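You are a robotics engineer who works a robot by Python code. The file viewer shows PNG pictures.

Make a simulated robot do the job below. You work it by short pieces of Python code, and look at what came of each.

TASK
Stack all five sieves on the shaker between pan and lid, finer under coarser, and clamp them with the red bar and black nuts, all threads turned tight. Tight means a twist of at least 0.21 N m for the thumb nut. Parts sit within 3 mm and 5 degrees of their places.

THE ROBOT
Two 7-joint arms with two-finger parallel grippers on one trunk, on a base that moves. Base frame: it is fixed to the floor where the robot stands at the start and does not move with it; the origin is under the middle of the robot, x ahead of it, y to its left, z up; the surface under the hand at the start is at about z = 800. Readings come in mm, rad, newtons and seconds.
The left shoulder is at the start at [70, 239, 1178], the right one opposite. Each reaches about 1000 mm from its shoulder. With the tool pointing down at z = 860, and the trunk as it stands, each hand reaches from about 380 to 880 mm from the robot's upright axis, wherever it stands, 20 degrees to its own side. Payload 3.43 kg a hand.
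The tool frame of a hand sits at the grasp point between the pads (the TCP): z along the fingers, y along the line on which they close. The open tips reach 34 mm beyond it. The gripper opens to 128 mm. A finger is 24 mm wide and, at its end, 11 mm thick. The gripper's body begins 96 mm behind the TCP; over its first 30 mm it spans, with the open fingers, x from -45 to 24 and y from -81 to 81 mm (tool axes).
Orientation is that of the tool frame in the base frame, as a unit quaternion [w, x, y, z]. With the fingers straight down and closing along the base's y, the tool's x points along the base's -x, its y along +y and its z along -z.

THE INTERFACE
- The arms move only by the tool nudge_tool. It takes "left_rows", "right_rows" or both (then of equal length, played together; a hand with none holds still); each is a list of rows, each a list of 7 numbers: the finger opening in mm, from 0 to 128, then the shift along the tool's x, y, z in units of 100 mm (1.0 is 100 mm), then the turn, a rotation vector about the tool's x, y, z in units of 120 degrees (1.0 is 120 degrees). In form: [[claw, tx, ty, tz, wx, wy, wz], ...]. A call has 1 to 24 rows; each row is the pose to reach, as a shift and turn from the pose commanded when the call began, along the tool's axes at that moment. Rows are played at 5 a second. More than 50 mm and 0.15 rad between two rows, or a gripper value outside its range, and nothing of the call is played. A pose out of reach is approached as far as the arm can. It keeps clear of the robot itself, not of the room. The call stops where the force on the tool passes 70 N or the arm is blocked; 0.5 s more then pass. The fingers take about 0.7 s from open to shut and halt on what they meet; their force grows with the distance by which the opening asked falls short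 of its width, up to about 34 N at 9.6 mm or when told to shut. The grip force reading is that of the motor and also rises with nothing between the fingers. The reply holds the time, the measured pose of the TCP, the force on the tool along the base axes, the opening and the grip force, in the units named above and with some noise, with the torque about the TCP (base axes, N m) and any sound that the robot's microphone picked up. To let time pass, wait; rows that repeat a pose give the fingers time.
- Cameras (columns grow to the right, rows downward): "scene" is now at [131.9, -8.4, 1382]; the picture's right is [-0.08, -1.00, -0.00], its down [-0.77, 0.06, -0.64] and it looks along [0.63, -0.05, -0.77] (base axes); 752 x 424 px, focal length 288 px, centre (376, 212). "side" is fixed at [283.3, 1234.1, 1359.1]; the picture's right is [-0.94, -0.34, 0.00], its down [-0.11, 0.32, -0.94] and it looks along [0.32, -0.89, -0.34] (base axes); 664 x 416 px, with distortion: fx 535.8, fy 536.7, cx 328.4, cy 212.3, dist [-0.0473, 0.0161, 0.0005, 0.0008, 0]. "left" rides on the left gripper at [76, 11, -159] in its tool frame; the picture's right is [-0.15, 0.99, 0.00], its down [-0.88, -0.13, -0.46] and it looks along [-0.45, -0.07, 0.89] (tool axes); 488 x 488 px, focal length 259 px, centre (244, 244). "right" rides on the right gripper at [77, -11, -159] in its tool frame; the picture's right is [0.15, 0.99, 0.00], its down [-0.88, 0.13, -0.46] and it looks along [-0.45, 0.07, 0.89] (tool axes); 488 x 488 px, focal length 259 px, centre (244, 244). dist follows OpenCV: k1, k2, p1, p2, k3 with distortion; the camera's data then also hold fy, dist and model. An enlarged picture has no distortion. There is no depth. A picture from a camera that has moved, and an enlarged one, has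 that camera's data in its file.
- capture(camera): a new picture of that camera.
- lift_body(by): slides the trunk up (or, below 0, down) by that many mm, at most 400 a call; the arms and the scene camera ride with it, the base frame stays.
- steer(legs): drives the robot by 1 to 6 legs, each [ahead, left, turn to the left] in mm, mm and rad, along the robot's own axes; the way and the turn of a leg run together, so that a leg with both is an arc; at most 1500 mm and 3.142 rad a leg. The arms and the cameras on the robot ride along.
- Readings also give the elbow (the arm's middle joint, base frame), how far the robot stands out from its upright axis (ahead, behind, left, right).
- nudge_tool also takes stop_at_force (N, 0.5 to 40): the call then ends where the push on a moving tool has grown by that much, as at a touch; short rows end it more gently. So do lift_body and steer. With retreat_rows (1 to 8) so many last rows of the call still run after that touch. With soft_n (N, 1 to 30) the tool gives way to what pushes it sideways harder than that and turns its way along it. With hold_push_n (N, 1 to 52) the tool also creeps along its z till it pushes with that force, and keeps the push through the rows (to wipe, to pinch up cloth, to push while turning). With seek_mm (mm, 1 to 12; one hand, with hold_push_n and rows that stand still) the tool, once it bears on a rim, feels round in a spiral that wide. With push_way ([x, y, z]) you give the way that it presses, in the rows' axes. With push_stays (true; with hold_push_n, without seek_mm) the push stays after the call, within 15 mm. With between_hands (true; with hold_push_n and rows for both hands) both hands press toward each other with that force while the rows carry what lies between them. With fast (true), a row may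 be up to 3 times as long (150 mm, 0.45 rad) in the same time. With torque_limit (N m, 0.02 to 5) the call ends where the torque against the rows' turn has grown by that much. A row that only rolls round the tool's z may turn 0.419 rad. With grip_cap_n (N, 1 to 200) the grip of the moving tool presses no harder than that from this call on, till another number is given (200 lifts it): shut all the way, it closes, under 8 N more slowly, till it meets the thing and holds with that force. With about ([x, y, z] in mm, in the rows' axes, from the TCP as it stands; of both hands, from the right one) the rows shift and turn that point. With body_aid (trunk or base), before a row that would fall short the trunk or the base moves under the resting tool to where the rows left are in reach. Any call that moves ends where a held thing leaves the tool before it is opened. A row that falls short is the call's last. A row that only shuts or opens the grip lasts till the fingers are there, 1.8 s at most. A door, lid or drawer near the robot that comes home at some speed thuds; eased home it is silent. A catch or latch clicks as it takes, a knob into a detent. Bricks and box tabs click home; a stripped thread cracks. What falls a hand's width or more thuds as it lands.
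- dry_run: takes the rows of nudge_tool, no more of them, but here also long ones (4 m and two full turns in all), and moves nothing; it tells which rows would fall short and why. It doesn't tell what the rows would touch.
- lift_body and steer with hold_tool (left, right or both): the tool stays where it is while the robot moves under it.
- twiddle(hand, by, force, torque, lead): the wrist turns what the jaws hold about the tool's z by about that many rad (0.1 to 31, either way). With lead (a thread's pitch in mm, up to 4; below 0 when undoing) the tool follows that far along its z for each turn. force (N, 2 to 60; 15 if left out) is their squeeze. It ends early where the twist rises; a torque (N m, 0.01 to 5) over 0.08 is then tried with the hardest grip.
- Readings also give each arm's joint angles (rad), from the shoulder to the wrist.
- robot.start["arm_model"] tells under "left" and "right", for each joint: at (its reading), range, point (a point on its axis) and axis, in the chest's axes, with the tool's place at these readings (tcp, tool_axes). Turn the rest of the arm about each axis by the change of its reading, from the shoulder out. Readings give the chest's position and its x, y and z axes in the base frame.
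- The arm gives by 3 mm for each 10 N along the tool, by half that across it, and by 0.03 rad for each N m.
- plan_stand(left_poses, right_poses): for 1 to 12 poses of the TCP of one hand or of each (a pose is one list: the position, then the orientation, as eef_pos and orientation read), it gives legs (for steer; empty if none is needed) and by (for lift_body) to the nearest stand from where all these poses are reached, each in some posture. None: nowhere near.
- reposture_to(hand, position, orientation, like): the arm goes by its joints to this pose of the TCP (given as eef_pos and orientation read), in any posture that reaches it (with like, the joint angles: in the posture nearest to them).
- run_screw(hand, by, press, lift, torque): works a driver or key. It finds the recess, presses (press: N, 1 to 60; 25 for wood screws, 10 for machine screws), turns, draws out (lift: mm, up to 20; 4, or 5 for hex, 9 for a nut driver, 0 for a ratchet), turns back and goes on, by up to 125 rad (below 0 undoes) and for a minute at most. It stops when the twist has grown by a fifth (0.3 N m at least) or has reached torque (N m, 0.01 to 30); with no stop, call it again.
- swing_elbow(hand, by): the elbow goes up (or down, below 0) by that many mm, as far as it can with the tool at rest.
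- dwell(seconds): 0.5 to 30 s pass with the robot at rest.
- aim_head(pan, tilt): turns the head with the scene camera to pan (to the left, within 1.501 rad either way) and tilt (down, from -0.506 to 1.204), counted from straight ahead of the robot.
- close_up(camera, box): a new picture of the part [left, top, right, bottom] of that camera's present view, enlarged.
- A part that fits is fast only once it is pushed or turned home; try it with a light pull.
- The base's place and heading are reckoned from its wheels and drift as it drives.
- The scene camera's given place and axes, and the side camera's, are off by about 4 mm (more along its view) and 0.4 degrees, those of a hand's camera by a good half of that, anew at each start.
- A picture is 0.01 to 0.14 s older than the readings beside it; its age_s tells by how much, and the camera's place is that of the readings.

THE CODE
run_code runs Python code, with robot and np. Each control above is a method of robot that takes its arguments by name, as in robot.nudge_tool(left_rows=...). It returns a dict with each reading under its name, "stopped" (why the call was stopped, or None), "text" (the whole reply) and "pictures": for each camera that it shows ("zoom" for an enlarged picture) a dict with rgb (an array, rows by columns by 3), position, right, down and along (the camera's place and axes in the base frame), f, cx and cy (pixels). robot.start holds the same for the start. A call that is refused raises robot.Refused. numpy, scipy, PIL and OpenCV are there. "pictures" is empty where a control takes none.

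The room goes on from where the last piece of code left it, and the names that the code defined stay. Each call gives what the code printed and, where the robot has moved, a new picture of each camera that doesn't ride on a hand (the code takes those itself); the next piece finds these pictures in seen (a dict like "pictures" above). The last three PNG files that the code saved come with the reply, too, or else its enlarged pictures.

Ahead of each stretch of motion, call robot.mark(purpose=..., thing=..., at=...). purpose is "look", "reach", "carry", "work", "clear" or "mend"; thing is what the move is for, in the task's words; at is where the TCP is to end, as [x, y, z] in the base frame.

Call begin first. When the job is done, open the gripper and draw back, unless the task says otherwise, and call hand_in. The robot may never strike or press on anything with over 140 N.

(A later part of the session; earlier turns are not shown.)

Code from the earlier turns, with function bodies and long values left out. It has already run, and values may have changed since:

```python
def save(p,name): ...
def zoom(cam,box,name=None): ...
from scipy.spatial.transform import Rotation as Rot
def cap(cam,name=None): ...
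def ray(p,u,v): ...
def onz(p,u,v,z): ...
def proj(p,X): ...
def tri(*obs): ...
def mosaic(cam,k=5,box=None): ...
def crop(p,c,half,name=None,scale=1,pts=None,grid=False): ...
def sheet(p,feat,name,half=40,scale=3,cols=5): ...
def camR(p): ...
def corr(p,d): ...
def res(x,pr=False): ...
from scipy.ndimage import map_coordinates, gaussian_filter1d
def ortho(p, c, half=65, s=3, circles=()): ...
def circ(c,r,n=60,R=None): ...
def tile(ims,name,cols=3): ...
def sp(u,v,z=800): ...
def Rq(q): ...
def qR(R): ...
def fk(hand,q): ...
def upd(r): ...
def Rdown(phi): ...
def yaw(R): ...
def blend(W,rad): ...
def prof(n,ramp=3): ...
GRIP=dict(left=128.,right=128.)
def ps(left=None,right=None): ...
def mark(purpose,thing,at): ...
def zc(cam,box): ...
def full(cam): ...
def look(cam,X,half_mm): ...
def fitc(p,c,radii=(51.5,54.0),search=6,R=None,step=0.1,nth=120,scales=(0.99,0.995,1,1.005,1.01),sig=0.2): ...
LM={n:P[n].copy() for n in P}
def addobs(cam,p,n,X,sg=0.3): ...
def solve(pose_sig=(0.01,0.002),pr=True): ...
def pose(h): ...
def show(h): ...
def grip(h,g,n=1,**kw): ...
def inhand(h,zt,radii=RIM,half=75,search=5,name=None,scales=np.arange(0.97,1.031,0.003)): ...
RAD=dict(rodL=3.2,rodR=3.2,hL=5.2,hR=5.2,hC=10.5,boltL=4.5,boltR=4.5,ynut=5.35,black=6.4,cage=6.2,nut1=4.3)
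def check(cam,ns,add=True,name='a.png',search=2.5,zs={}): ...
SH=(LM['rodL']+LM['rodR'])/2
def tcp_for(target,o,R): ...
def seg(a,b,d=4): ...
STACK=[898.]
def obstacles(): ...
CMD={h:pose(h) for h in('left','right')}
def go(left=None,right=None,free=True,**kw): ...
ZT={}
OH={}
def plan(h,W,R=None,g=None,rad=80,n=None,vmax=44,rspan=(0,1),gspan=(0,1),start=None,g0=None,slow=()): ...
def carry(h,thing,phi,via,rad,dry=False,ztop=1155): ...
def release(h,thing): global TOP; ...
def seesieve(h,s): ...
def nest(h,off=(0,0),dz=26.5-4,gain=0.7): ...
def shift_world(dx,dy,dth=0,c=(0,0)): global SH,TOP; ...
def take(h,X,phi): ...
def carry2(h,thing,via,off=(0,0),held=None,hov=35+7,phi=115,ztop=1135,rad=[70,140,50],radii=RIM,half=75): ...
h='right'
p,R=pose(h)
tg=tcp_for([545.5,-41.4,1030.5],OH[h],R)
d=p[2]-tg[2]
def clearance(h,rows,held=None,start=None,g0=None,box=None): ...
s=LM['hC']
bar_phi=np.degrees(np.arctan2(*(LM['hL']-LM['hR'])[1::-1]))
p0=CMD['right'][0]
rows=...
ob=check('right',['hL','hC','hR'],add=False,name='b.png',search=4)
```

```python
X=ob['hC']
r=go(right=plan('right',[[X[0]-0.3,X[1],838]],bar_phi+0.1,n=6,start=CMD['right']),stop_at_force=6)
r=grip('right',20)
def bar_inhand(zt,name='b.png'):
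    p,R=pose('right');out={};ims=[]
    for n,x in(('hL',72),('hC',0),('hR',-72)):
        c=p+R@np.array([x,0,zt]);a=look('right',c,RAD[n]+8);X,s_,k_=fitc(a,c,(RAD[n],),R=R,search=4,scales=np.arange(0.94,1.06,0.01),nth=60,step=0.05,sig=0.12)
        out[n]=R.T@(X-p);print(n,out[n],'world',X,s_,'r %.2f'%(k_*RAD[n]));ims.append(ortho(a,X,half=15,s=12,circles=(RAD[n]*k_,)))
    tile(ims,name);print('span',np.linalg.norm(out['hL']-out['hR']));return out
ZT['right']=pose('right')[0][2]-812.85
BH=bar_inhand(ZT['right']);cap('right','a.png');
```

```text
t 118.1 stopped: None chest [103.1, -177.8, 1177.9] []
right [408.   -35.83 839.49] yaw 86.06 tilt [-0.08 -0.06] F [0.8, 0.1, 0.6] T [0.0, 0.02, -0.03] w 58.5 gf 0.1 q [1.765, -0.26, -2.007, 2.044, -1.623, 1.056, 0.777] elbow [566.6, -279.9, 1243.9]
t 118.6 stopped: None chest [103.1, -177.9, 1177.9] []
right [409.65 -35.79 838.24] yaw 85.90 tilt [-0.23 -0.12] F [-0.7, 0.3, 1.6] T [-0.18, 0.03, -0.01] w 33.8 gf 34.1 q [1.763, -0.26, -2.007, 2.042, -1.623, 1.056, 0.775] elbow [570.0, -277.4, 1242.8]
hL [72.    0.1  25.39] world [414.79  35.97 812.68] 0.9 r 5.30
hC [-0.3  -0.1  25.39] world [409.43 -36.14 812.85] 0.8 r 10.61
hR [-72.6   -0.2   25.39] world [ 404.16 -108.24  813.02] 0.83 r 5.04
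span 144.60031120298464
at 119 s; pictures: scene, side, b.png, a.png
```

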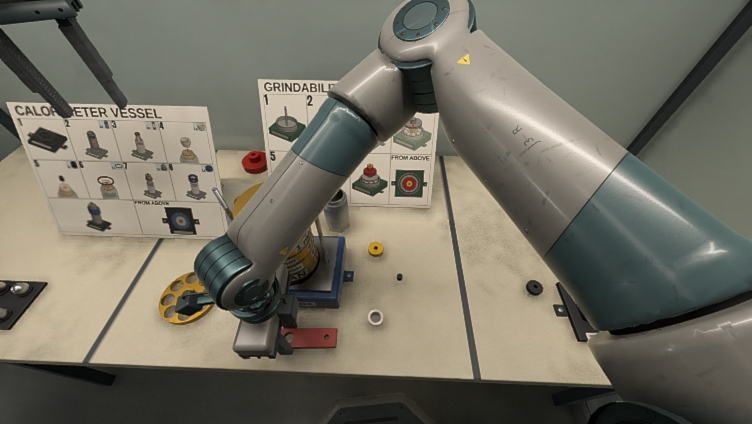

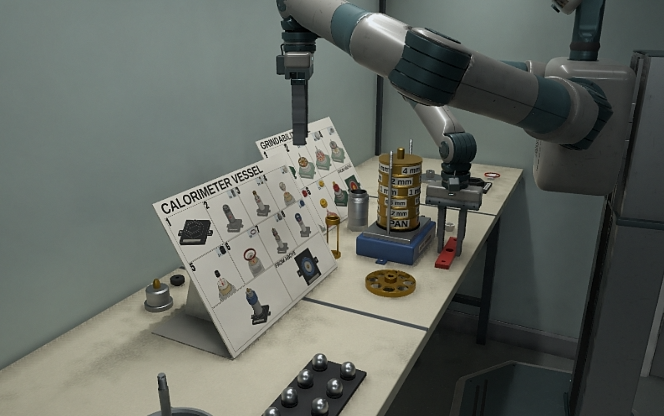

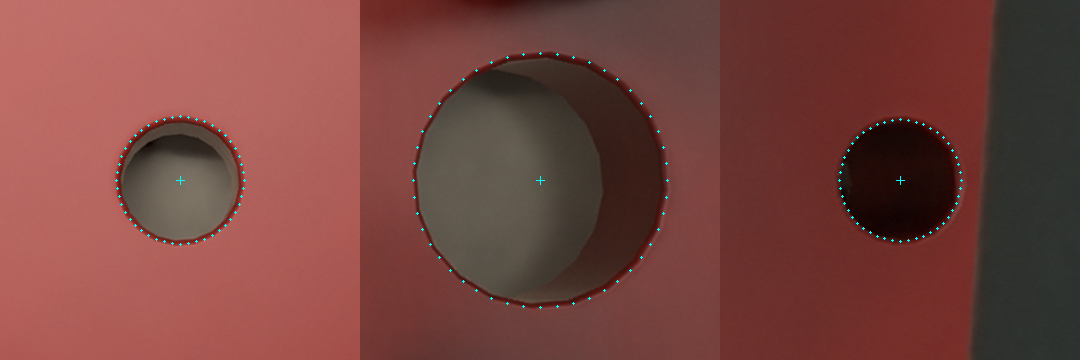

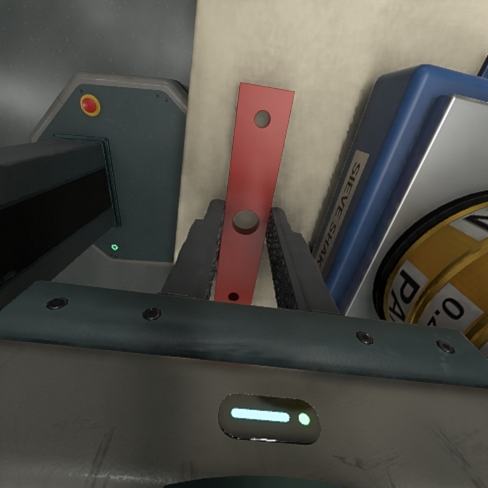

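```python
ZT['right']=24.7
rod_phi=np.degrees(np.arctan2(*(LM['rodL']-LM['rodR'])[1::-1]));print(rod_phi)
Rb=Rdown(rod_phi+0.12);p0=CMD['right'][0];tg=np.array([SH[0]+0.9,SH[1]-0.3,1116])
rows=plan('right',[[p0[0]-2,p0[1],880],[405,p0[1],1142],[tg[0],tg[1],1138],tg],Rb,rad=[20,60,25],start=CMD['right'],vmax=42,rspan=(0.3,0.85),slow=[(tg,60,0.4)])
assert clearance('right',rows,box=((-90,-17,24),(90,17,37)))>2
print(robot.dry_run(right_rows=rows)['text'])
mark('carry','red bar',[tg[0],tg[1],1074])
r=go(right=rows)
BH=bar_inhand(ZT['right'])
check('right',['rodL'],add=False,name='a.png',search=4)
save(look('side',[SH[0],SH[1],1070],70),'c.png')
```

```text
82.89648677030499
clearance {'rods': (3.0, 15.0), 'calo': (211.1, 15.0), 'mill': (281.7, 15.0), 'stack': (13.7, 0.0), 'vessel': (178.9, 0.0), 'knob': (16.7, 15.0)} rows 15
every row is in reach
t 122.0 stopped: None chest [103.2, -177.7, 1181.2] []
right [ 544.55  -42.86 1115.  ] yaw 82.87 tilt [-0.08 -0.21] F [0.4, -0.6, -2.0] T [-0.03, -0.02, -0.01] w 33.9 gf 34.2 q [2.023, -0.014, -1.59, 1.707, -1.129, 1.491, 0.253] elbow [554.0, -380.2, 1367.7]
   track err [-1.24 -1.62 -1.  ]
hL [72.2 -1.  24.7] world [ 552.49   28.81 1090.02] 0.45 r 4.89
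hC [ 0.1 -0.2 24.7] world [ 544.33  -42.83 1090.3 ] 0.8 r 10.50
hR [-71.9  -0.5  24.7] world [ 535.09 -114.24 1090.58] 0.78 r 5.10
span 144.1008674505465
right rodL [ 552.99   29.58 1071.54] d [-0.8 -0.9  0. ] score 0.77 r 2.99
at 122 s; pictures: scene, side, b.png, a.png, c.png
```

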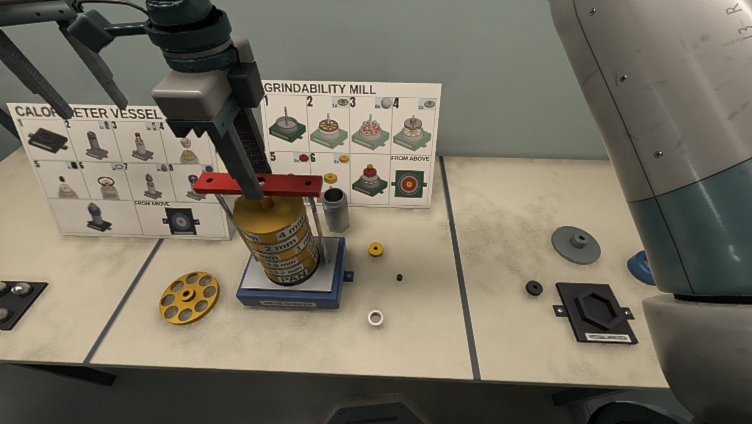

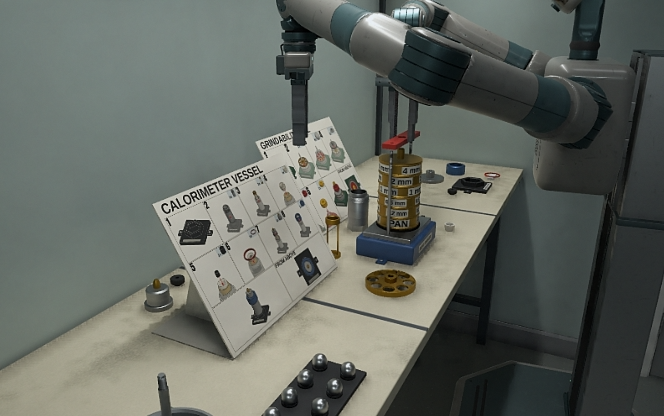

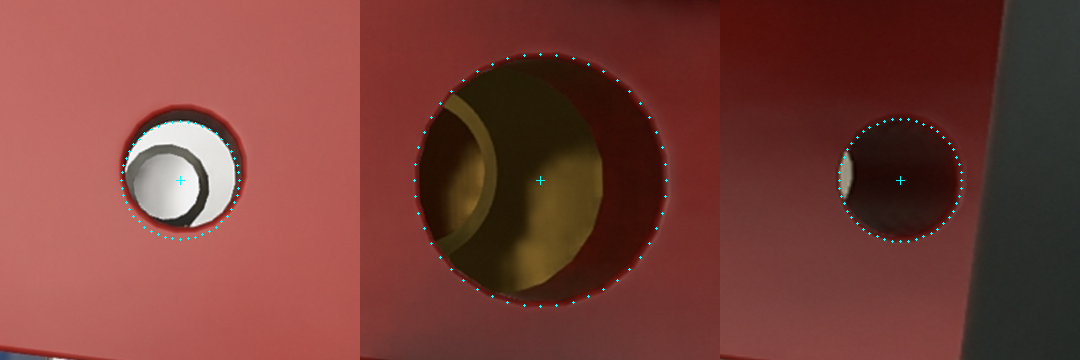

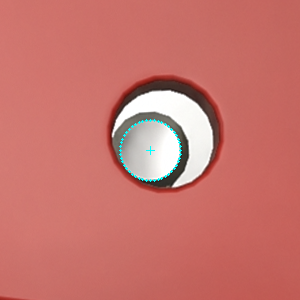

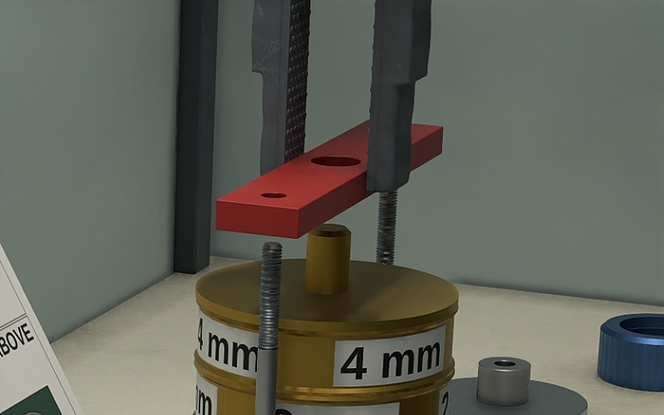

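```python
p,R=pose('right');tg=p+[0.4,0.4,0];tg[2]=1069
r=go(right=plan('right',[p+[0.4,0.4,-3],tg],R,rad=2,n=12),stop_at_force=7)
BH=bar_inhand(ZT['right'])
check('right',['rodL'],add=False,name='a.png',search=4)
save(look('side',[SH[0],SH[1],1060],70),'c.png')
```

```text
t 125.2 stopped: stopped in row 12 (right hand): the force on the tool changed by as much as was asked; the commanded pose now lies on the row's line, as far along as the tool got chest [103.1, -177.8, 1181.1] ["stopped in row 12 (right hand): the force on the tool changed by as much as was asked; the commanded pose now lies on the row's line, as far along as the tool got"]
right [ 545.42  -40.86 1074.14] yaw 82.81 tilt [-0.17 -0.17] F [0.0, 0.0, -0.4] T [-0.05, 0.06, -0.02] w 33.9 gf 34.0 q [1.969, -0.021, -1.634, 1.742, -1.19, 1.44, 0.281] elbow [562.6, -377.2, 1342.3]
hL [71.9 -0.6 24.7] world [ 553.75   30.48 1049.2 ] 0.47 r 4.89
hC [ 0.  -0.2 24.7] world [ 545.15  -40.91 1049.44] 0.57 r 10.50
hR [-72.2  -0.3  24.7] world [ 536.01 -112.53 1049.69] 0.47 r 5.30
span 144.10031228279834
right rodL [ 553.29   29.98 1071.54] d [-0.5 -0.5  0. ] score 0.91 r 3.02
at 125 s; pictures: scene, side, b.png, a.png, c.png
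```

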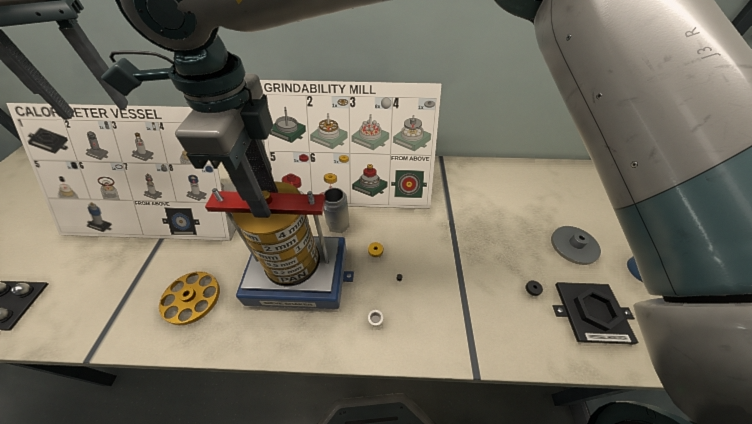

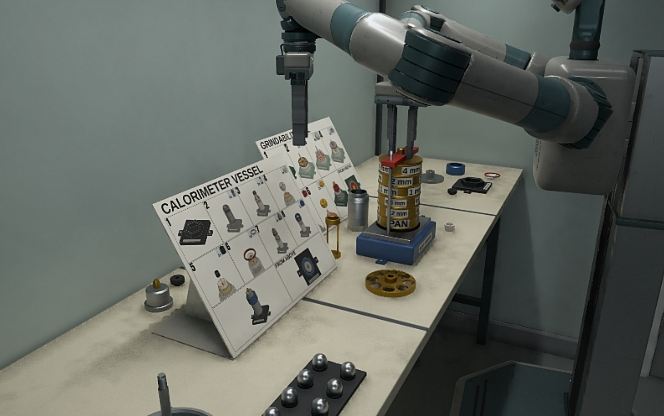

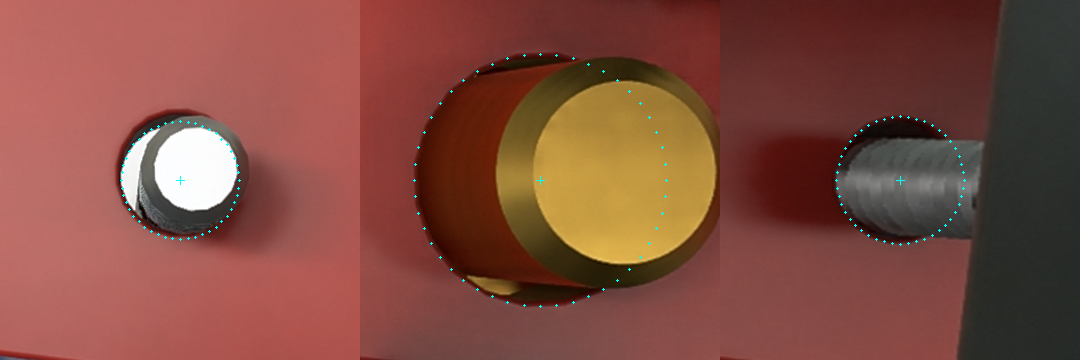

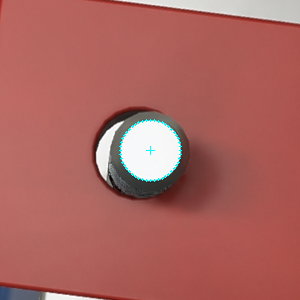

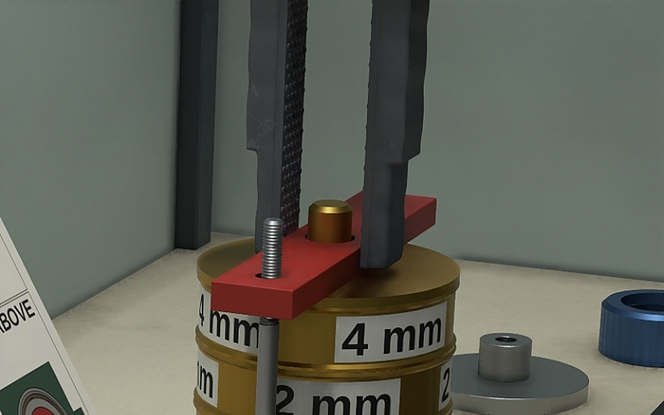

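```python
a=look('side',LM['rodL']-[0,0,10],15)
zz=np.arange(1052,1069.5,0.05);d_=a['position'][:2]-LM['rodL'][:2];d_=d_/np.linalg.norm(d_)*3.8
uv=proj(a,[[LM['rodL'][0]+d_[0],LM['rodL'][1]+d_[1],z] for z in zz]);pf=map_coordinates(a['rgb'].mean(2),[uv[:,1],uv[:,0]],order=1);pf-=gaussian_filter1d(pf,30)
pp_=np.arange(0.9,3,0.01);print('pitch',pp_[np.argmax([abs((pf*np.exp(2j*np.pi*zz/q_)).sum()) for q_ in pp_])])
p0=pose('right')[0];mark('clear','red bar',p0+[0,0,50])
grip('right',58)
s=LM['nut1']+[0.3,0.5,0];p0=CMD['right'][0]
rows=plan('right',[[p0[0],p0[1],1135],[500,-300,1100],[s[0],s[1],980],[s[0],s[1],872]],100,g=56,rad=[45,130,80],start=CMD['right'],vmax=48,rspan=(0.2,0.8),gspan=(0.2,0.3))
assert clearance('right',rows)>2
t_=robot.dry_run(right_rows=rows)['text'];print(t_)
print(robot.dry_run(right_rows=plan('right',[[p0[0],p0[1],1135],[500,-300,1100],[s[0],s[1],980],[s[0],s[1],838]],100,start=CMD['right']))['text'])
assert t_.startswith('every')
mark('reach','black nut',[s[0],s[1],840])
r=go(right=rows)
X=check('right',['nut1'],add=False,search=6,name='b.png')['nut1'];cap('right','a.png')
save(look('scene',[SH[0],SH[1],1030],90),'c.png')
```

```text
pitch 1.2500000000000004
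t 125.7 stopped: None chest [103.1, -177.8, 1181.2] []
right [ 545.42  -41.61 1075.07] yaw 82.86 tilt [-0.16 -0.19] F [0.5, 0.4, 0.0] T [0.01, 0.0, 0.03] w 57.7 gf 0.0 q [1.969, -0.021, -1.634, 1.744, -1.189, 1.44, 0.281] elbow [565.1, -374.8, 1345.5]
clearance {'rods': (27.2, 4.1), 'calo': (224.4, 0.0), 'mill': (252.6, 17.0), 'stack': (5.6, 0.0), 'vessel': (151.4, 0.0), 'knob': (19.9, 1.4)} rows 17
every row is in reach
every row is in reach
t 130.4 stopped: None chest [102.2, -180.2, 1181.0] []
right [ 468.58 -540.79  868.2 ] yaw 99.73 tilt [0.18 0.3 ] F [0.0, -0.4, 1.0] T [0.03, 0.02, -0.03] w 57.7 gf 0.2 q [1.557, 1.337, -1.833, 2.461, -1.792, 1.395, -0.595] elbow [298.5, -827.9, 1168.1]
   track err [ 1.65  0.76 -3.8 ]
right nut1 [ 467.43 -541.35  818.46] d [0.8 0.7 0. ] score 0.78 r 4.30
at 130 s; pictures: scene, side, b.png, a.png, c.png
```

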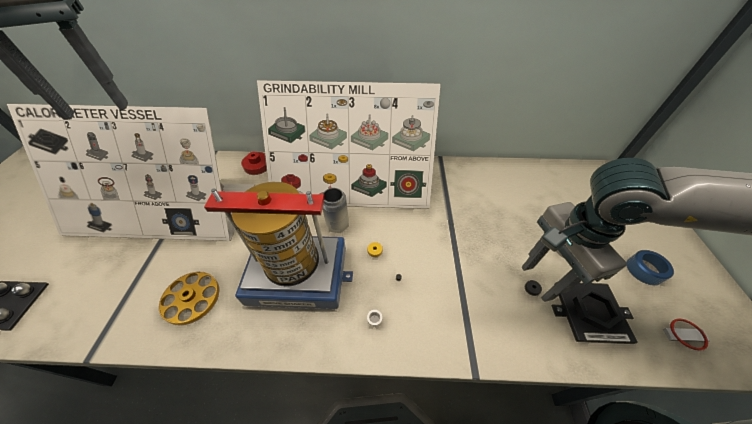

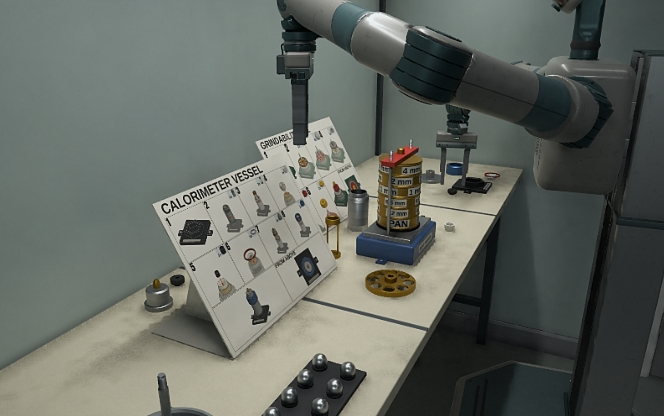

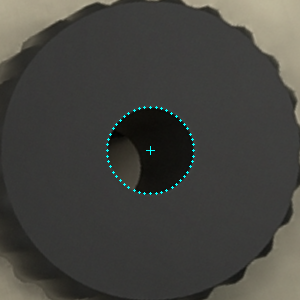

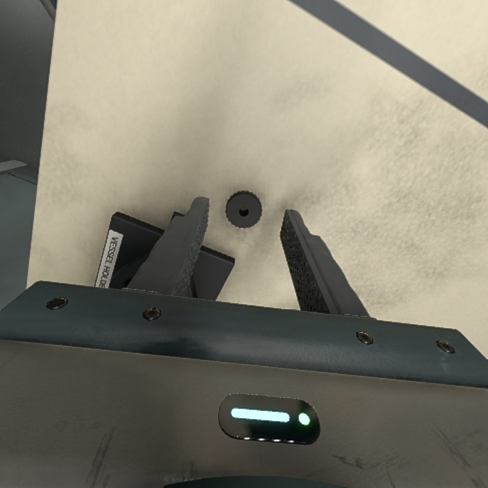

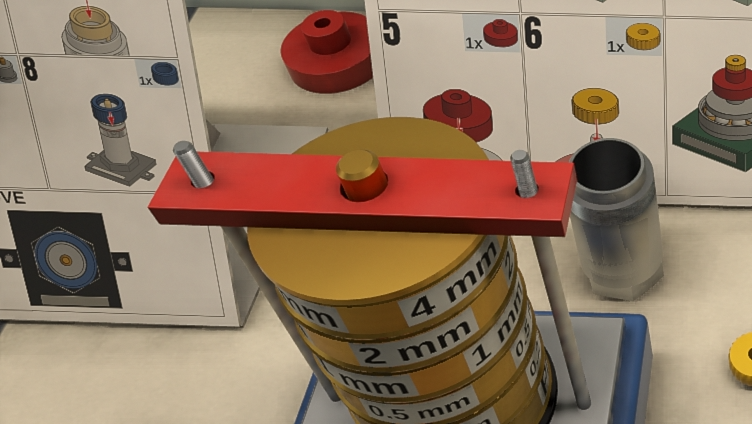

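```python
pm,Rm=pose('right');CMD['right']=((pm+CMD['right'][0])/2,CMD['right'][1])
r=go(right=plan('right',[[X[0],X[1],840.5]],100,g=50,n=5,start=CMD['right']))
r=grip('right',18)
def nut_inhand(h,name='a.png'):
    o=inhand(h,ZT[h],radii=(4.3,),half=20,search=4,name=name,scales=np.arange(0.95,1.05,0.01));return o
ZT['right']=pose('right')[0][2]-818.5
OH['right']=nut_inhand('right')
```

```text
t 131.8 stopped: None chest [102.2, -180.2, 1181.0] []
right [ 467.05 -540.18  840.57] yaw 100.17 tilt [0.   0.35] F [0.1, -0.6, 0.0] T [-0.03, -0.02, -0.03] w 52.1 gf 0.0 q [1.487, 1.321, -1.861, 2.438, -1.873, 1.346, -0.592] elbow [301.0, -826.8, 1158.9]
   track err [-0.38  1.17  0.07]
t 132.5 stopped: None chest [102.1, -180.2, 1181.0] []
right [ 466.92 -540.28  840.15] yaw 100.17 tilt [-0.04  0.35] F [0.3, 0.2, 0.3] T [-0.05, 0.0, 0.01] w 30.1 gf 33.6 q [1.487, 1.321, -1.861, 2.438, -1.873, 1.344, -0.593] elbow [307.3, -826.8, 1158.1]
in hand [-1.3  -0.1  21.65] score 0.76 scale 1.010 world [ 467.04 -541.44  818.49]
at 133 s; pictures: scene, side, a.png
```

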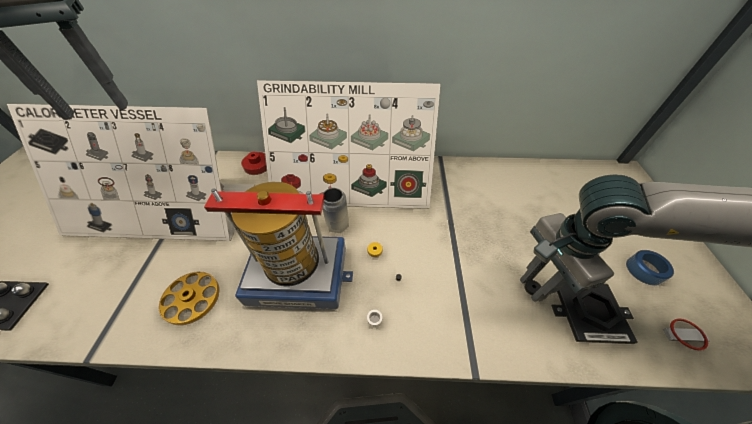

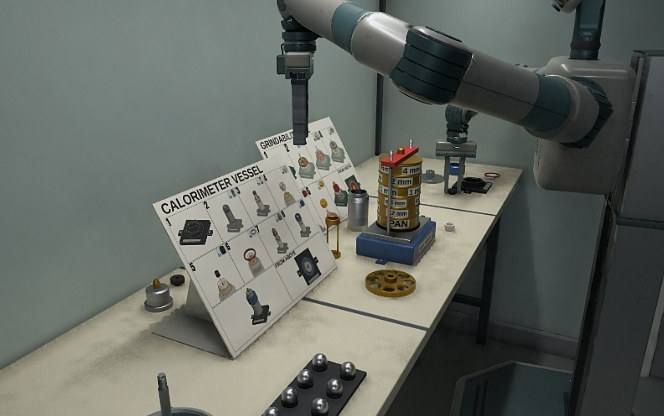

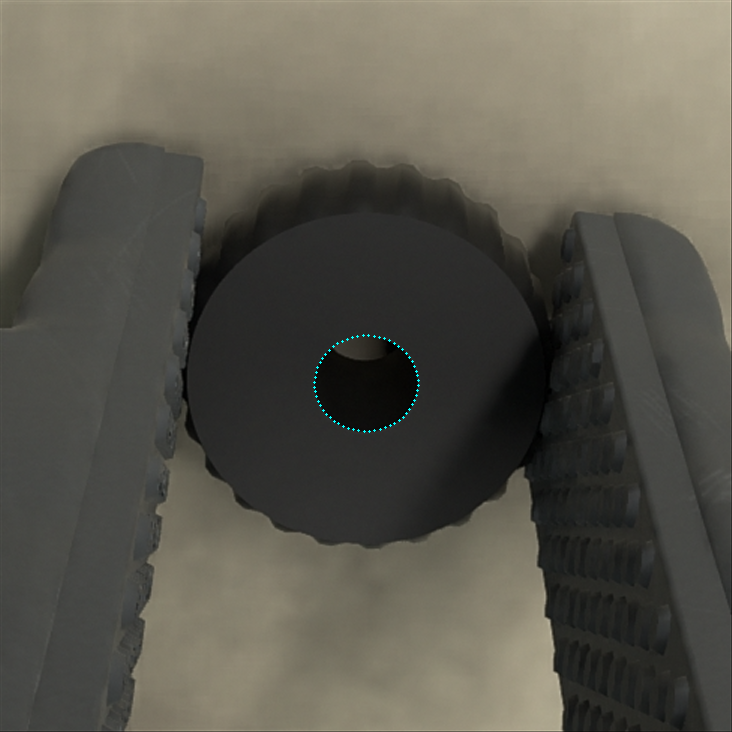

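```python
k_=check('scene',['rodL','rodR','knob'],add=False,name=None);LM['knob']=k_['knob']-(k_['rodL']+k_['rodR']-LM['rodL']-LM['rodR'])/2
h='right';Rn=Rdown(100);rod=LM['rodR'];tg=tcp_for(rod+[0.3,0,17.8+6],OH[h],Rn);p0=CMD[h][0]
rows=plan(h,[[p0[0],p0[1],920],[520,-230,1140],[tg[0],tg[1],1140],tg],Rn,rad=[60,100,25],start=CMD[h],vmax=46,slow=[(tg,60,0.4)])
assert clearance(h,rows,held=(15.5,21,39.5))>1
t_=robot.dry_run(right_rows=rows)['text'];assert t_.startswith('every'),t_
mark('carry','black nut',tg-[0,0,10])
r=go(right=rows)
OH[h]=nut_inhand(h)
k_=check('right',['rodL','knob'],add=False,name=None)
p,R=pose(h);LM['nut1']=p+R@OH[h]
k2=check('scene',['rodL','knob','nut1'],add=False,name=None)
save(look('side',rod,30),'c.png');save(look('scene',rod,30),'b.png')
```

```text
scene rodL [ 553.69   30.48 1071.54] d [-0.1  0.   0. ] score 0.59 r 2.99
scene rodR [ 536.09 -112.36 1071.65] d [0.1 0.  0. ] score 0.7 r 2.99
scene knob [ 544.7  -41.8 1061.6] d [-0.9 -0.6  0. ] score 0.36 r 8.04
clearance {'rods': (3.4, 17.0), 'calo': (296.4, 17.0), 'mill': (251.9, 5.5), 'stack': (41.8, 17.0), 'vessel': (190.1, 17.0), 'knob': (49.0, 17.0)} rows 17
t 137.1 stopped: None chest [102.8, -177.3, 1181.9] []
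right [ 536.56 -110.38 1115.86] yaw 100.22 tilt [ 0.09 -0.16] F [-0.1, -0.3, -1.2] T [-0.03, 0.02, 0.01] w 30.1 gf 34.6 q [1.995, 0.143, -1.548, 1.89, -1.152, 1.518, -0.005] elbow [558.8, -449.6, 1356.1]
   track err [ 0.39  0.68 -1.24]
in hand [-1.3  -0.1  21.65] score 0.81 scale 1.010 world [ 536.72 -111.73 1094.21]
right rodL [ 553.19   30.48 1071.54] d [-0.6  0.   0. ] score 0.96 r 3.02
right knob [ 546.1  -40.9 1061.6] d [1.4 0.9 0. ] score 0.91 r 7.12
scene rodL [ 553.69   30.48 1071.54] d [-0.1  0.   0. ] score 0.64 r 2.99
scene knob [ 547.6  -40.2 1061.6] d [2.9 1.6 0. ] score 0.55 r 6.98
scene nut1 [ 537.92 -114.03 1094.21] d [ 1.2 -2.3  0. ] score 0.23 r 4.90
at 137 s; pictures: scene, side, a.png, c.png, b.png
```

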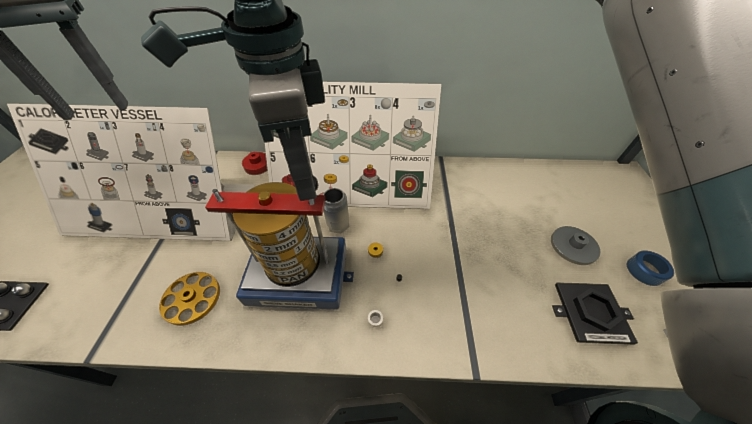

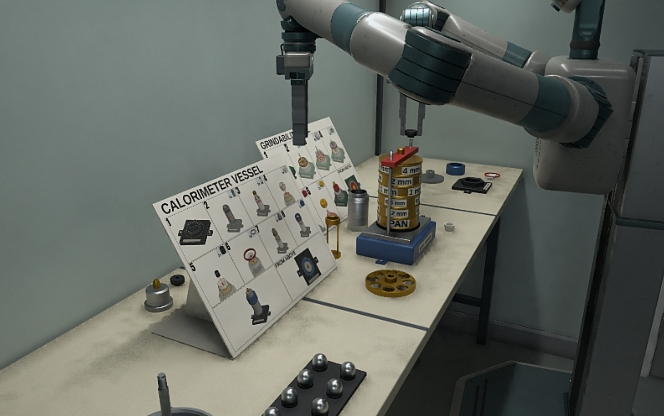

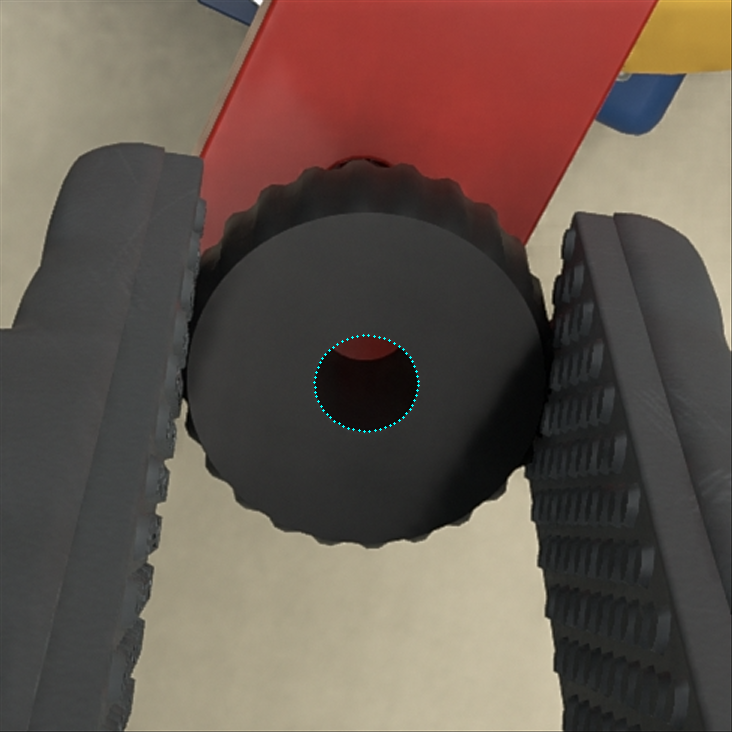

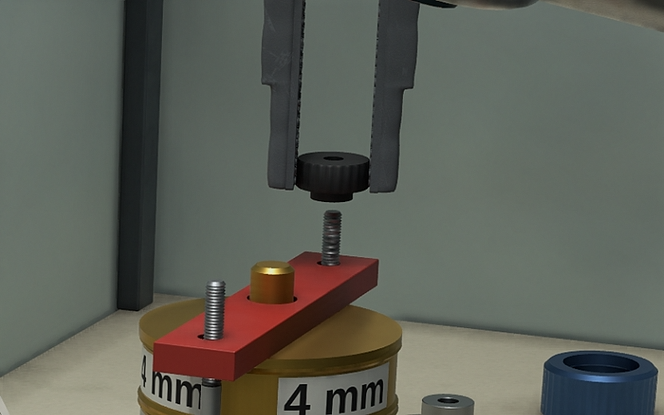

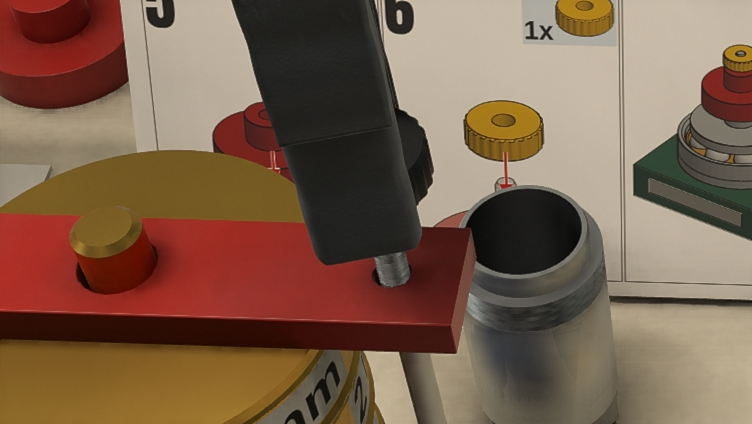

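```python
LM['knob']=np.array([546.6,-40.7,1062.5])
p,R=pose('right')
r=go(right=plan('right',[p+[-0.8,-0.5,-2],p+[-0.8,-0.5,-16]],R,rad=1,n=8),stop_at_force=5)
OH[h]=nut_inhand(h)
k_=check('right',['rodL','knob'],add=False,name=None)
a=look('side',rod,30);crop(a,rod,(90,70),'c.png',5,pts=[rod+[0,0,z] for z in range(-20,30,5)]);
```

```text
t 138.9 stopped: stopped in row 7 (right hand): the force on the tool changed by as much as was asked; the commanded pose now lies on the row's line, as far along as the tool got chest [102.7, -177.3, 1181.9] ["stopped in row 7 (right hand): the force on the tool changed by as much as was asked; the commanded pose now lies on the row's line, as far along as the tool got"]
right [ 535.02 -110.18 1109.02] yaw 100.16 tilt [ 0.14 -0.19] F [-0.2, 0.4, -0.6] T [-0.02, 0.01, -0.03] w 30.1 gf 33.9 q [1.984, 0.143, -1.555, 1.904, -1.164, 1.51, 0.007] elbow [561.4, -447.7, 1352.0]
in hand [-1.3  -0.1  21.65] score 0.85 scale 1.010 world [ 535.2  -111.55 1087.37]
right rodL [ 553.59   31.48 1071.54] d [-0.2  1.   0. ] score 0.95 r 3.02
right knob [ 546.2  -40.2 1062.5] d [-0.4  0.5  0. ] score 0.94 r 7.12
at 139 s; pictures: scene, side, a.png, c.png
```

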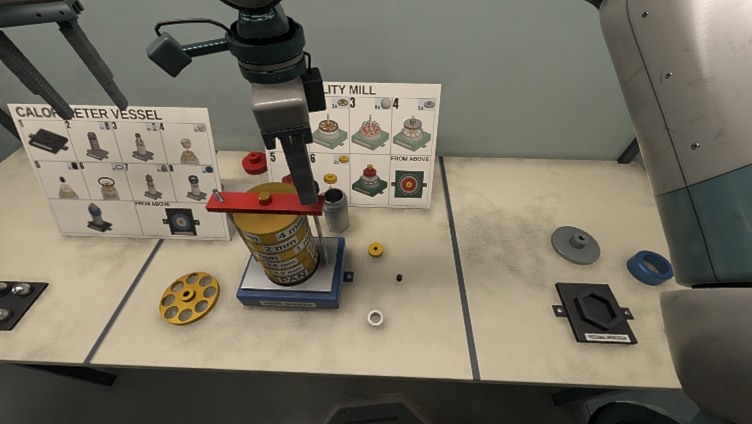

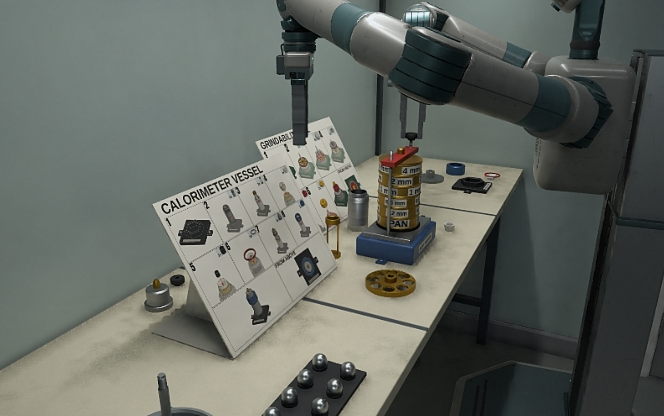

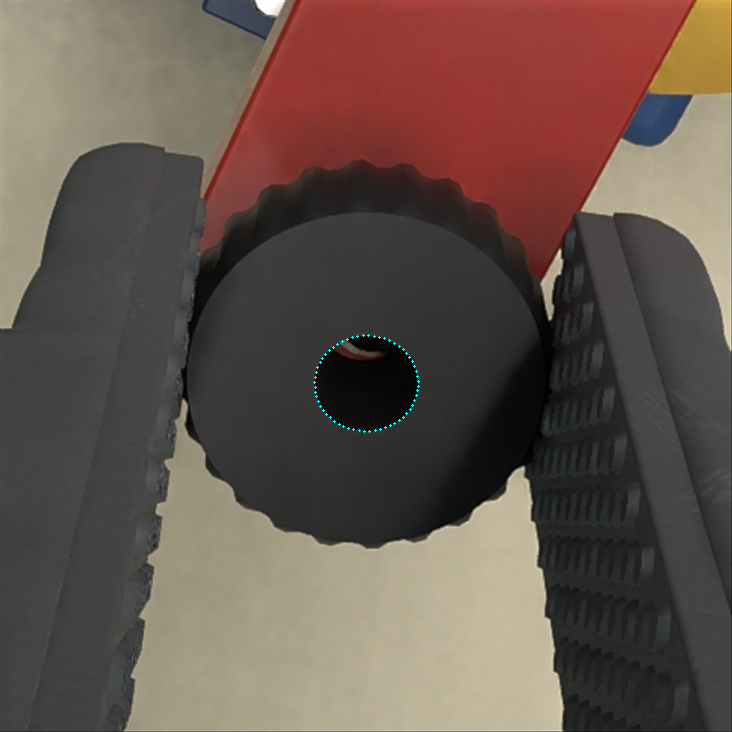

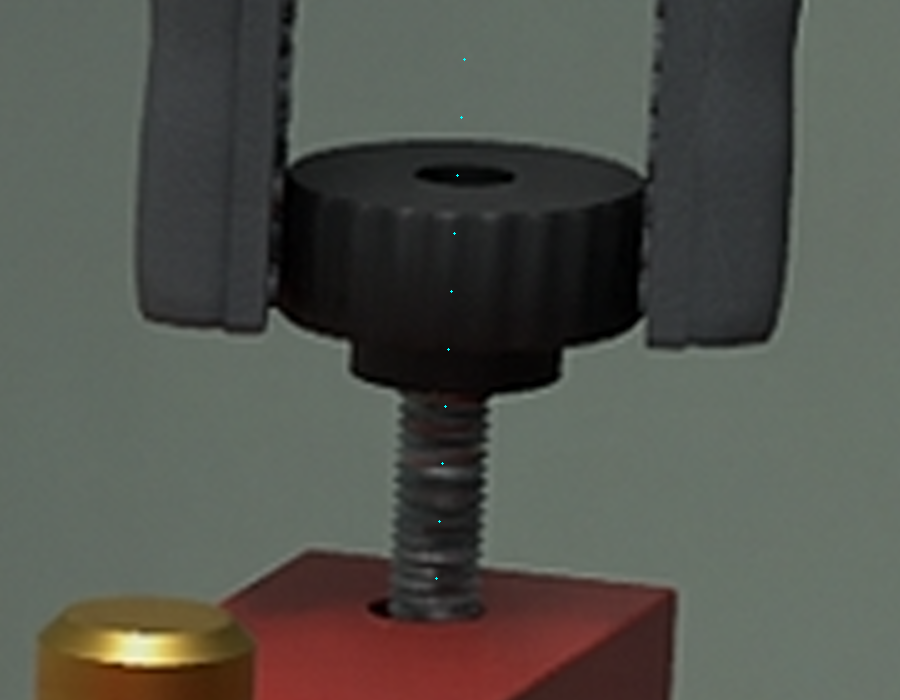

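```python
def turn_rows(h,ang,step,g=None,lead=0):
    n=int(np.ceil(abs(ang)/step));g=GRIP[h] if g is None else g
    return [[float(g),0,0,float(lead*ang*(i+1)/n/(2*np.pi)/100),0,0,float(ang*(i+1)/n/np.radians(120))] for i in range(n)]
mark('work','black nut',pose('right')[0]-[0,0,20])
ab=[float(OH[h][0]),float(OH[h][1]),0.]
try:
    r=go(right=turn_rows(h,2.75,0.28),hold_push_n=6,about=ab,torque_limit=0.2)
except robot.Refused as e:
    print('refused',e)
    r=go(right=turn_rows(h,2.75,0.148),hold_push_n=6,about=ab,torque_limit=0.2)
OH[h]=nut_inhand(h)
def siderod(rod,name='c.png'):
    a=look('side',rod,30);crop(a,rod-[0,0,4],(90,70),name,5,pts=[rod+[0,0,z] for z in range(-20,30,5)]);
siderod(rod)
```

```text
t 141.6 stopped: None chest [102.6, -177.8, 1182.0] []
right [ 537.66 -113.64 1092.53] yaw 302.34 tilt [ 0.11 -0.18] F [3.3, -2.0, 9.5] T [-0.03, 0.0, 0.03] w 30.1 gf 33.9 q [2.325, 0.075, -1.972, 1.923, -0.897, 1.096, 2.527] elbow [490.8, -420.3, 1465.2]
in hand [-1.7  -1.2  21.65] score 0.28 scale 0.950 world [ 537.8  -111.63 1070.88]
at 142 s; pictures: scene, side, a.png, c.png
```

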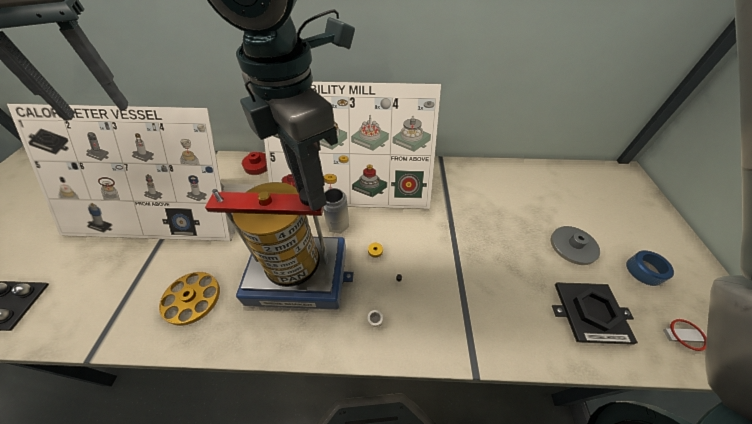

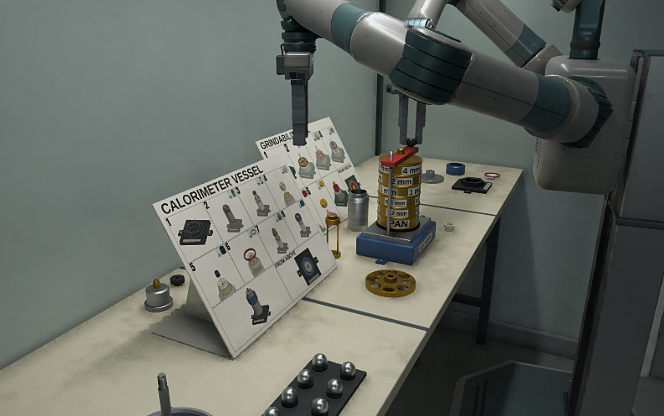

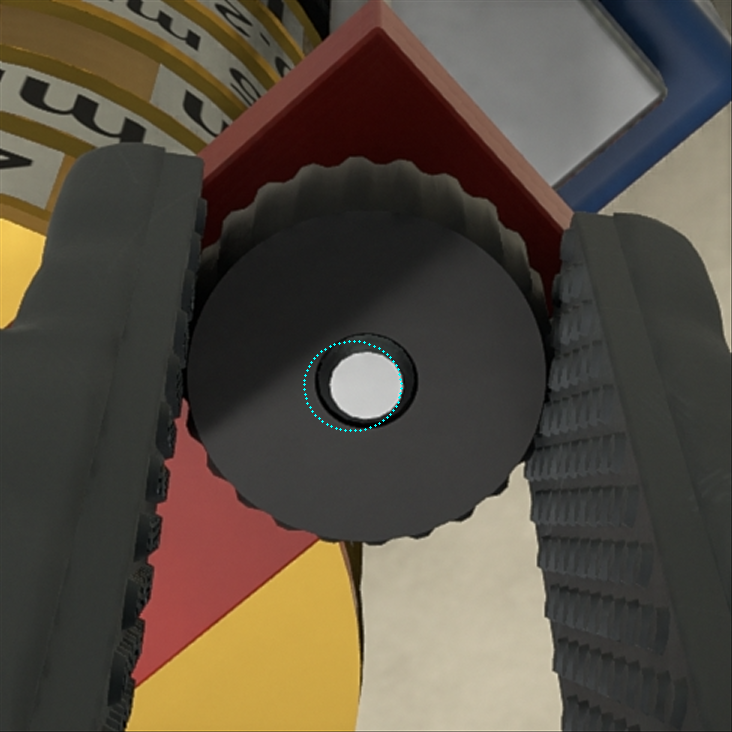

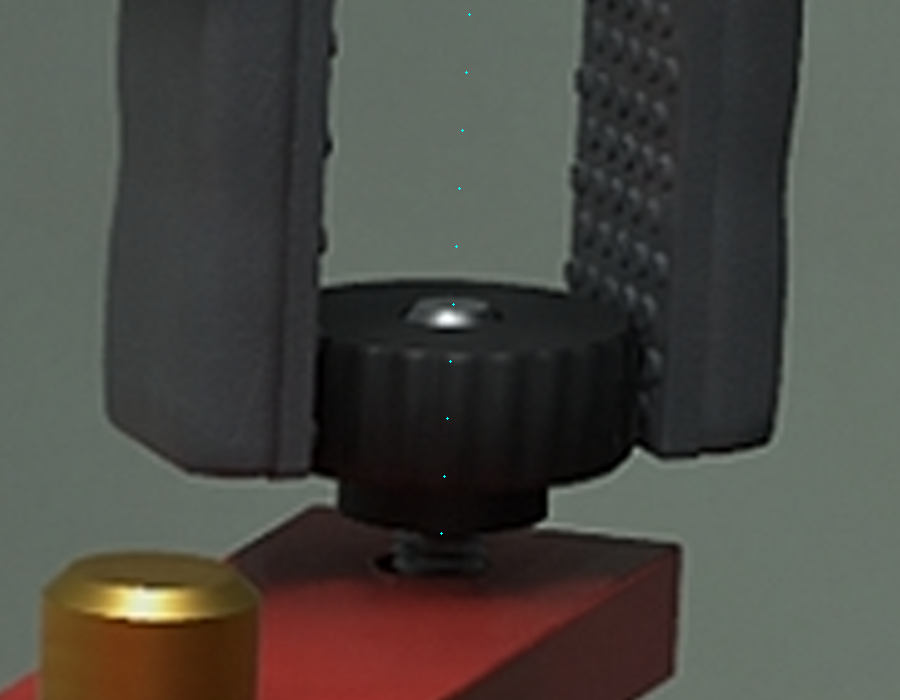

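```python
p,R=pose('right');print(p)
rows=[[42.,-0.012,-0.001,-0.012,0,0,0]]+[[42.,-0.012,-0.001,-0.012,0,0,float(-3.0*u/np.radians(120))] for u in prof(10,2)]
r=go(right=rows);CMD['right']=pose('right')
def rod_in_tool(h,n,name='a.png'):
    X=check(h,[n],add=False,name=None,search=3)[n];p,R=pose(h);print('rod in tool',R.T@(X-p))
    save(look(h,X,25),name);return X
X=rod_in_tool('right','rodR');siderod(rod)
```

```text
[ 537.66 -113.64 1092.53]
t 144.5 stopped: None chest [102.8, -177.3, 1182.0] []
right [ 535.66 -113.36 1090.7 ] yaw 114.46 tilt [ 0.17 -0.15] F [-0.3, -0.4, 0.5] T [0.0, 0.0, 0.03] w 42.5 gf 0.0 q [1.922, 0.147, -1.534, 1.93, -1.222, 1.532, -0.213] elbow [569.7, -447.3, 1325.6]
   track err [-1.44 -0.8  -3.03]
right rodR [ 536.49 -113.26 1071.65] d [ 0.5 -0.9  0. ] score 0.94 r 3.02
rod in tool [-0.18  0.77 19.06]
at 145 s; pictures: scene, side, a.png, c.png
```

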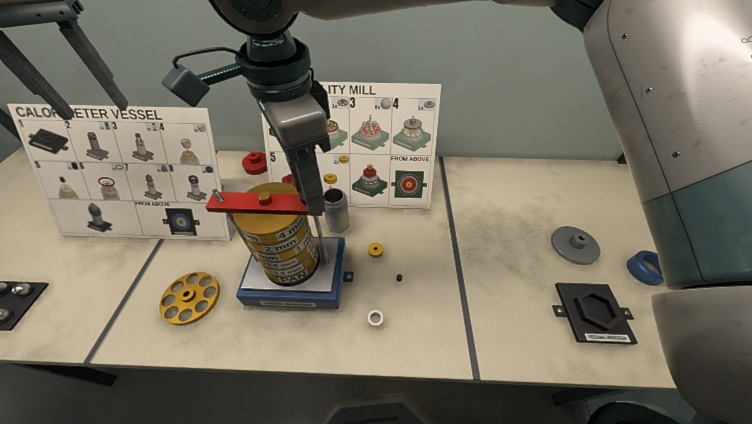

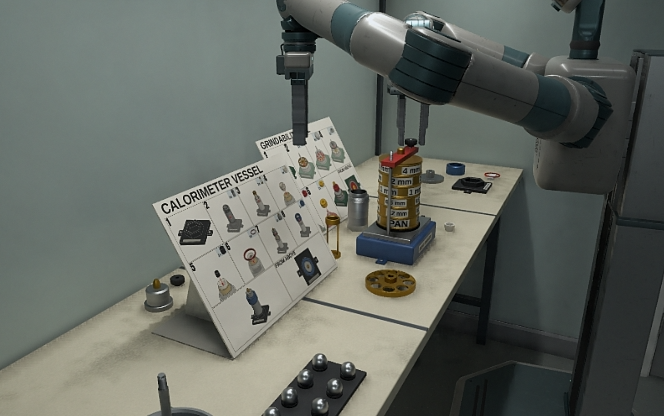

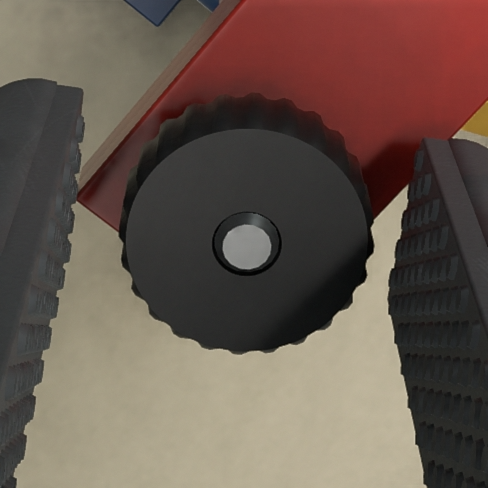

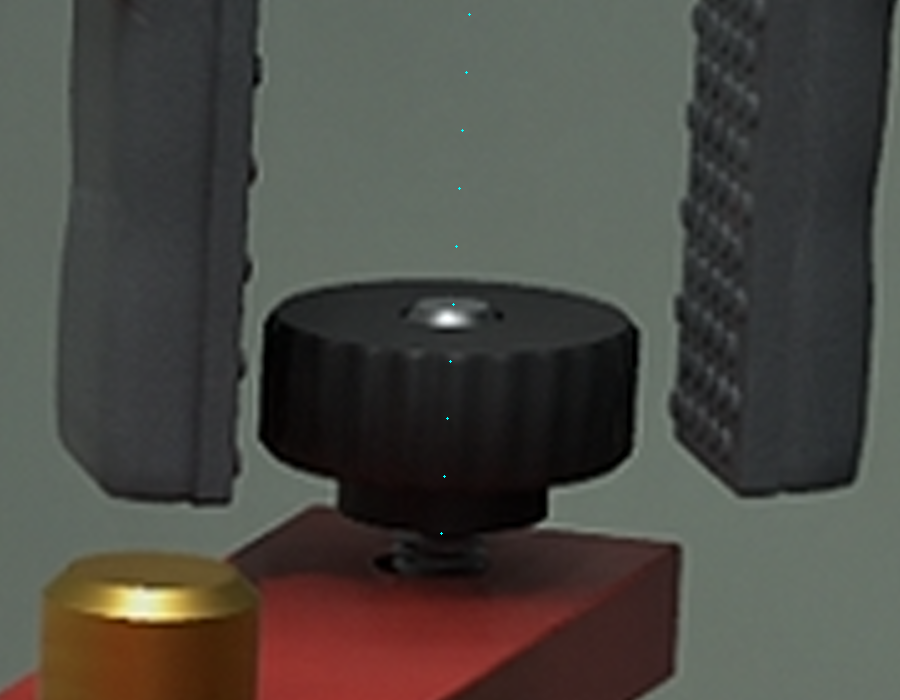

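```python
r=upd(robot.twiddle(hand='right',by=19,force=15,torque=0.08,lead=1.25));print(r['stopped']);print(r['text'])
show('right');X=rod_in_tool('right','rodR');siderod(rod)
save(look('side',[SH[0],SH[1],1050],70),'b.png')
```

```text
None
clock: 190.3
left_eef_pos: [698.7, 232.6, 1157.2]
left_orientation: [0.002, -0.157, 0.988, 0.001]
left_contact_force: [-0.3, -0.6, -1.4]
left_mean force: [-0.13, -0.03, 0.19]
left_wrist_torque: [-0.01, 0.03, -0.02]
left_grip_width: 65.6
left_finger_force: 0.1
left_joint angles: [2.014, 0.965, -1.653, 1.569, -1.323, 1.848, -2.199]
left_elbow: [414.1, 393.9, 1294.3]
right_eef_pos: [537.4, -112.2, 1088.2]
right_orientation: [0.002, 0.795, -0.606, 0.001]
right_contact_force: [-0.2, 0.1, 0.0]
right_mean force: [0.07, -0.6, 0.19]
right_wrist_torque: [0.01, 0.01, 0.0]
right_grip_width: 47.3
right_finger_force: 0.0
right_joint angles: [2.389, 0.037, -2.053, 1.925, -0.82, 1.018, 2.756]
right_elbow: [475.2, -409.8, 1484.8]
trunk travel left (down, up): [-662.0, 278.0]
robot x, y, heading: [95.7, -180.5, -0.001]
stands out: [654.0, 299.0, 650.0, 311.0]
chest position: [102.6, -177.2, 1182.1]
chest axes: [[1.0, 0.0007, -0.0038], [-0.0007, 1.0, -0.0018], [0.0038, 0.0018, 1.0]]
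head pan, tilt: [-0.08, 0.878]
fingers rolled: 19.007
strokes: 7
right [ 535.87 -110.79 1088.12] yaw 285.43 tilt [-0.08 -0.27] F [-0.2, 0.1, 0.0] T [0.01, 0.01, 0.0] w 47.3 gf 0.0 q [2.389, 0.037, -2.053, 1.925, -0.82, 1.018, 2.756] elbow [475.2, -409.8, 1484.8]
right rodR [ 535.79 -111.36 1071.65] d [-0.2  1.   0. ] score 0.94 r 3.02
rod in tool [ 0.46  0.18 16.47]
at 190 s; pictures: scene, side, a.png, c.png, b.png
```

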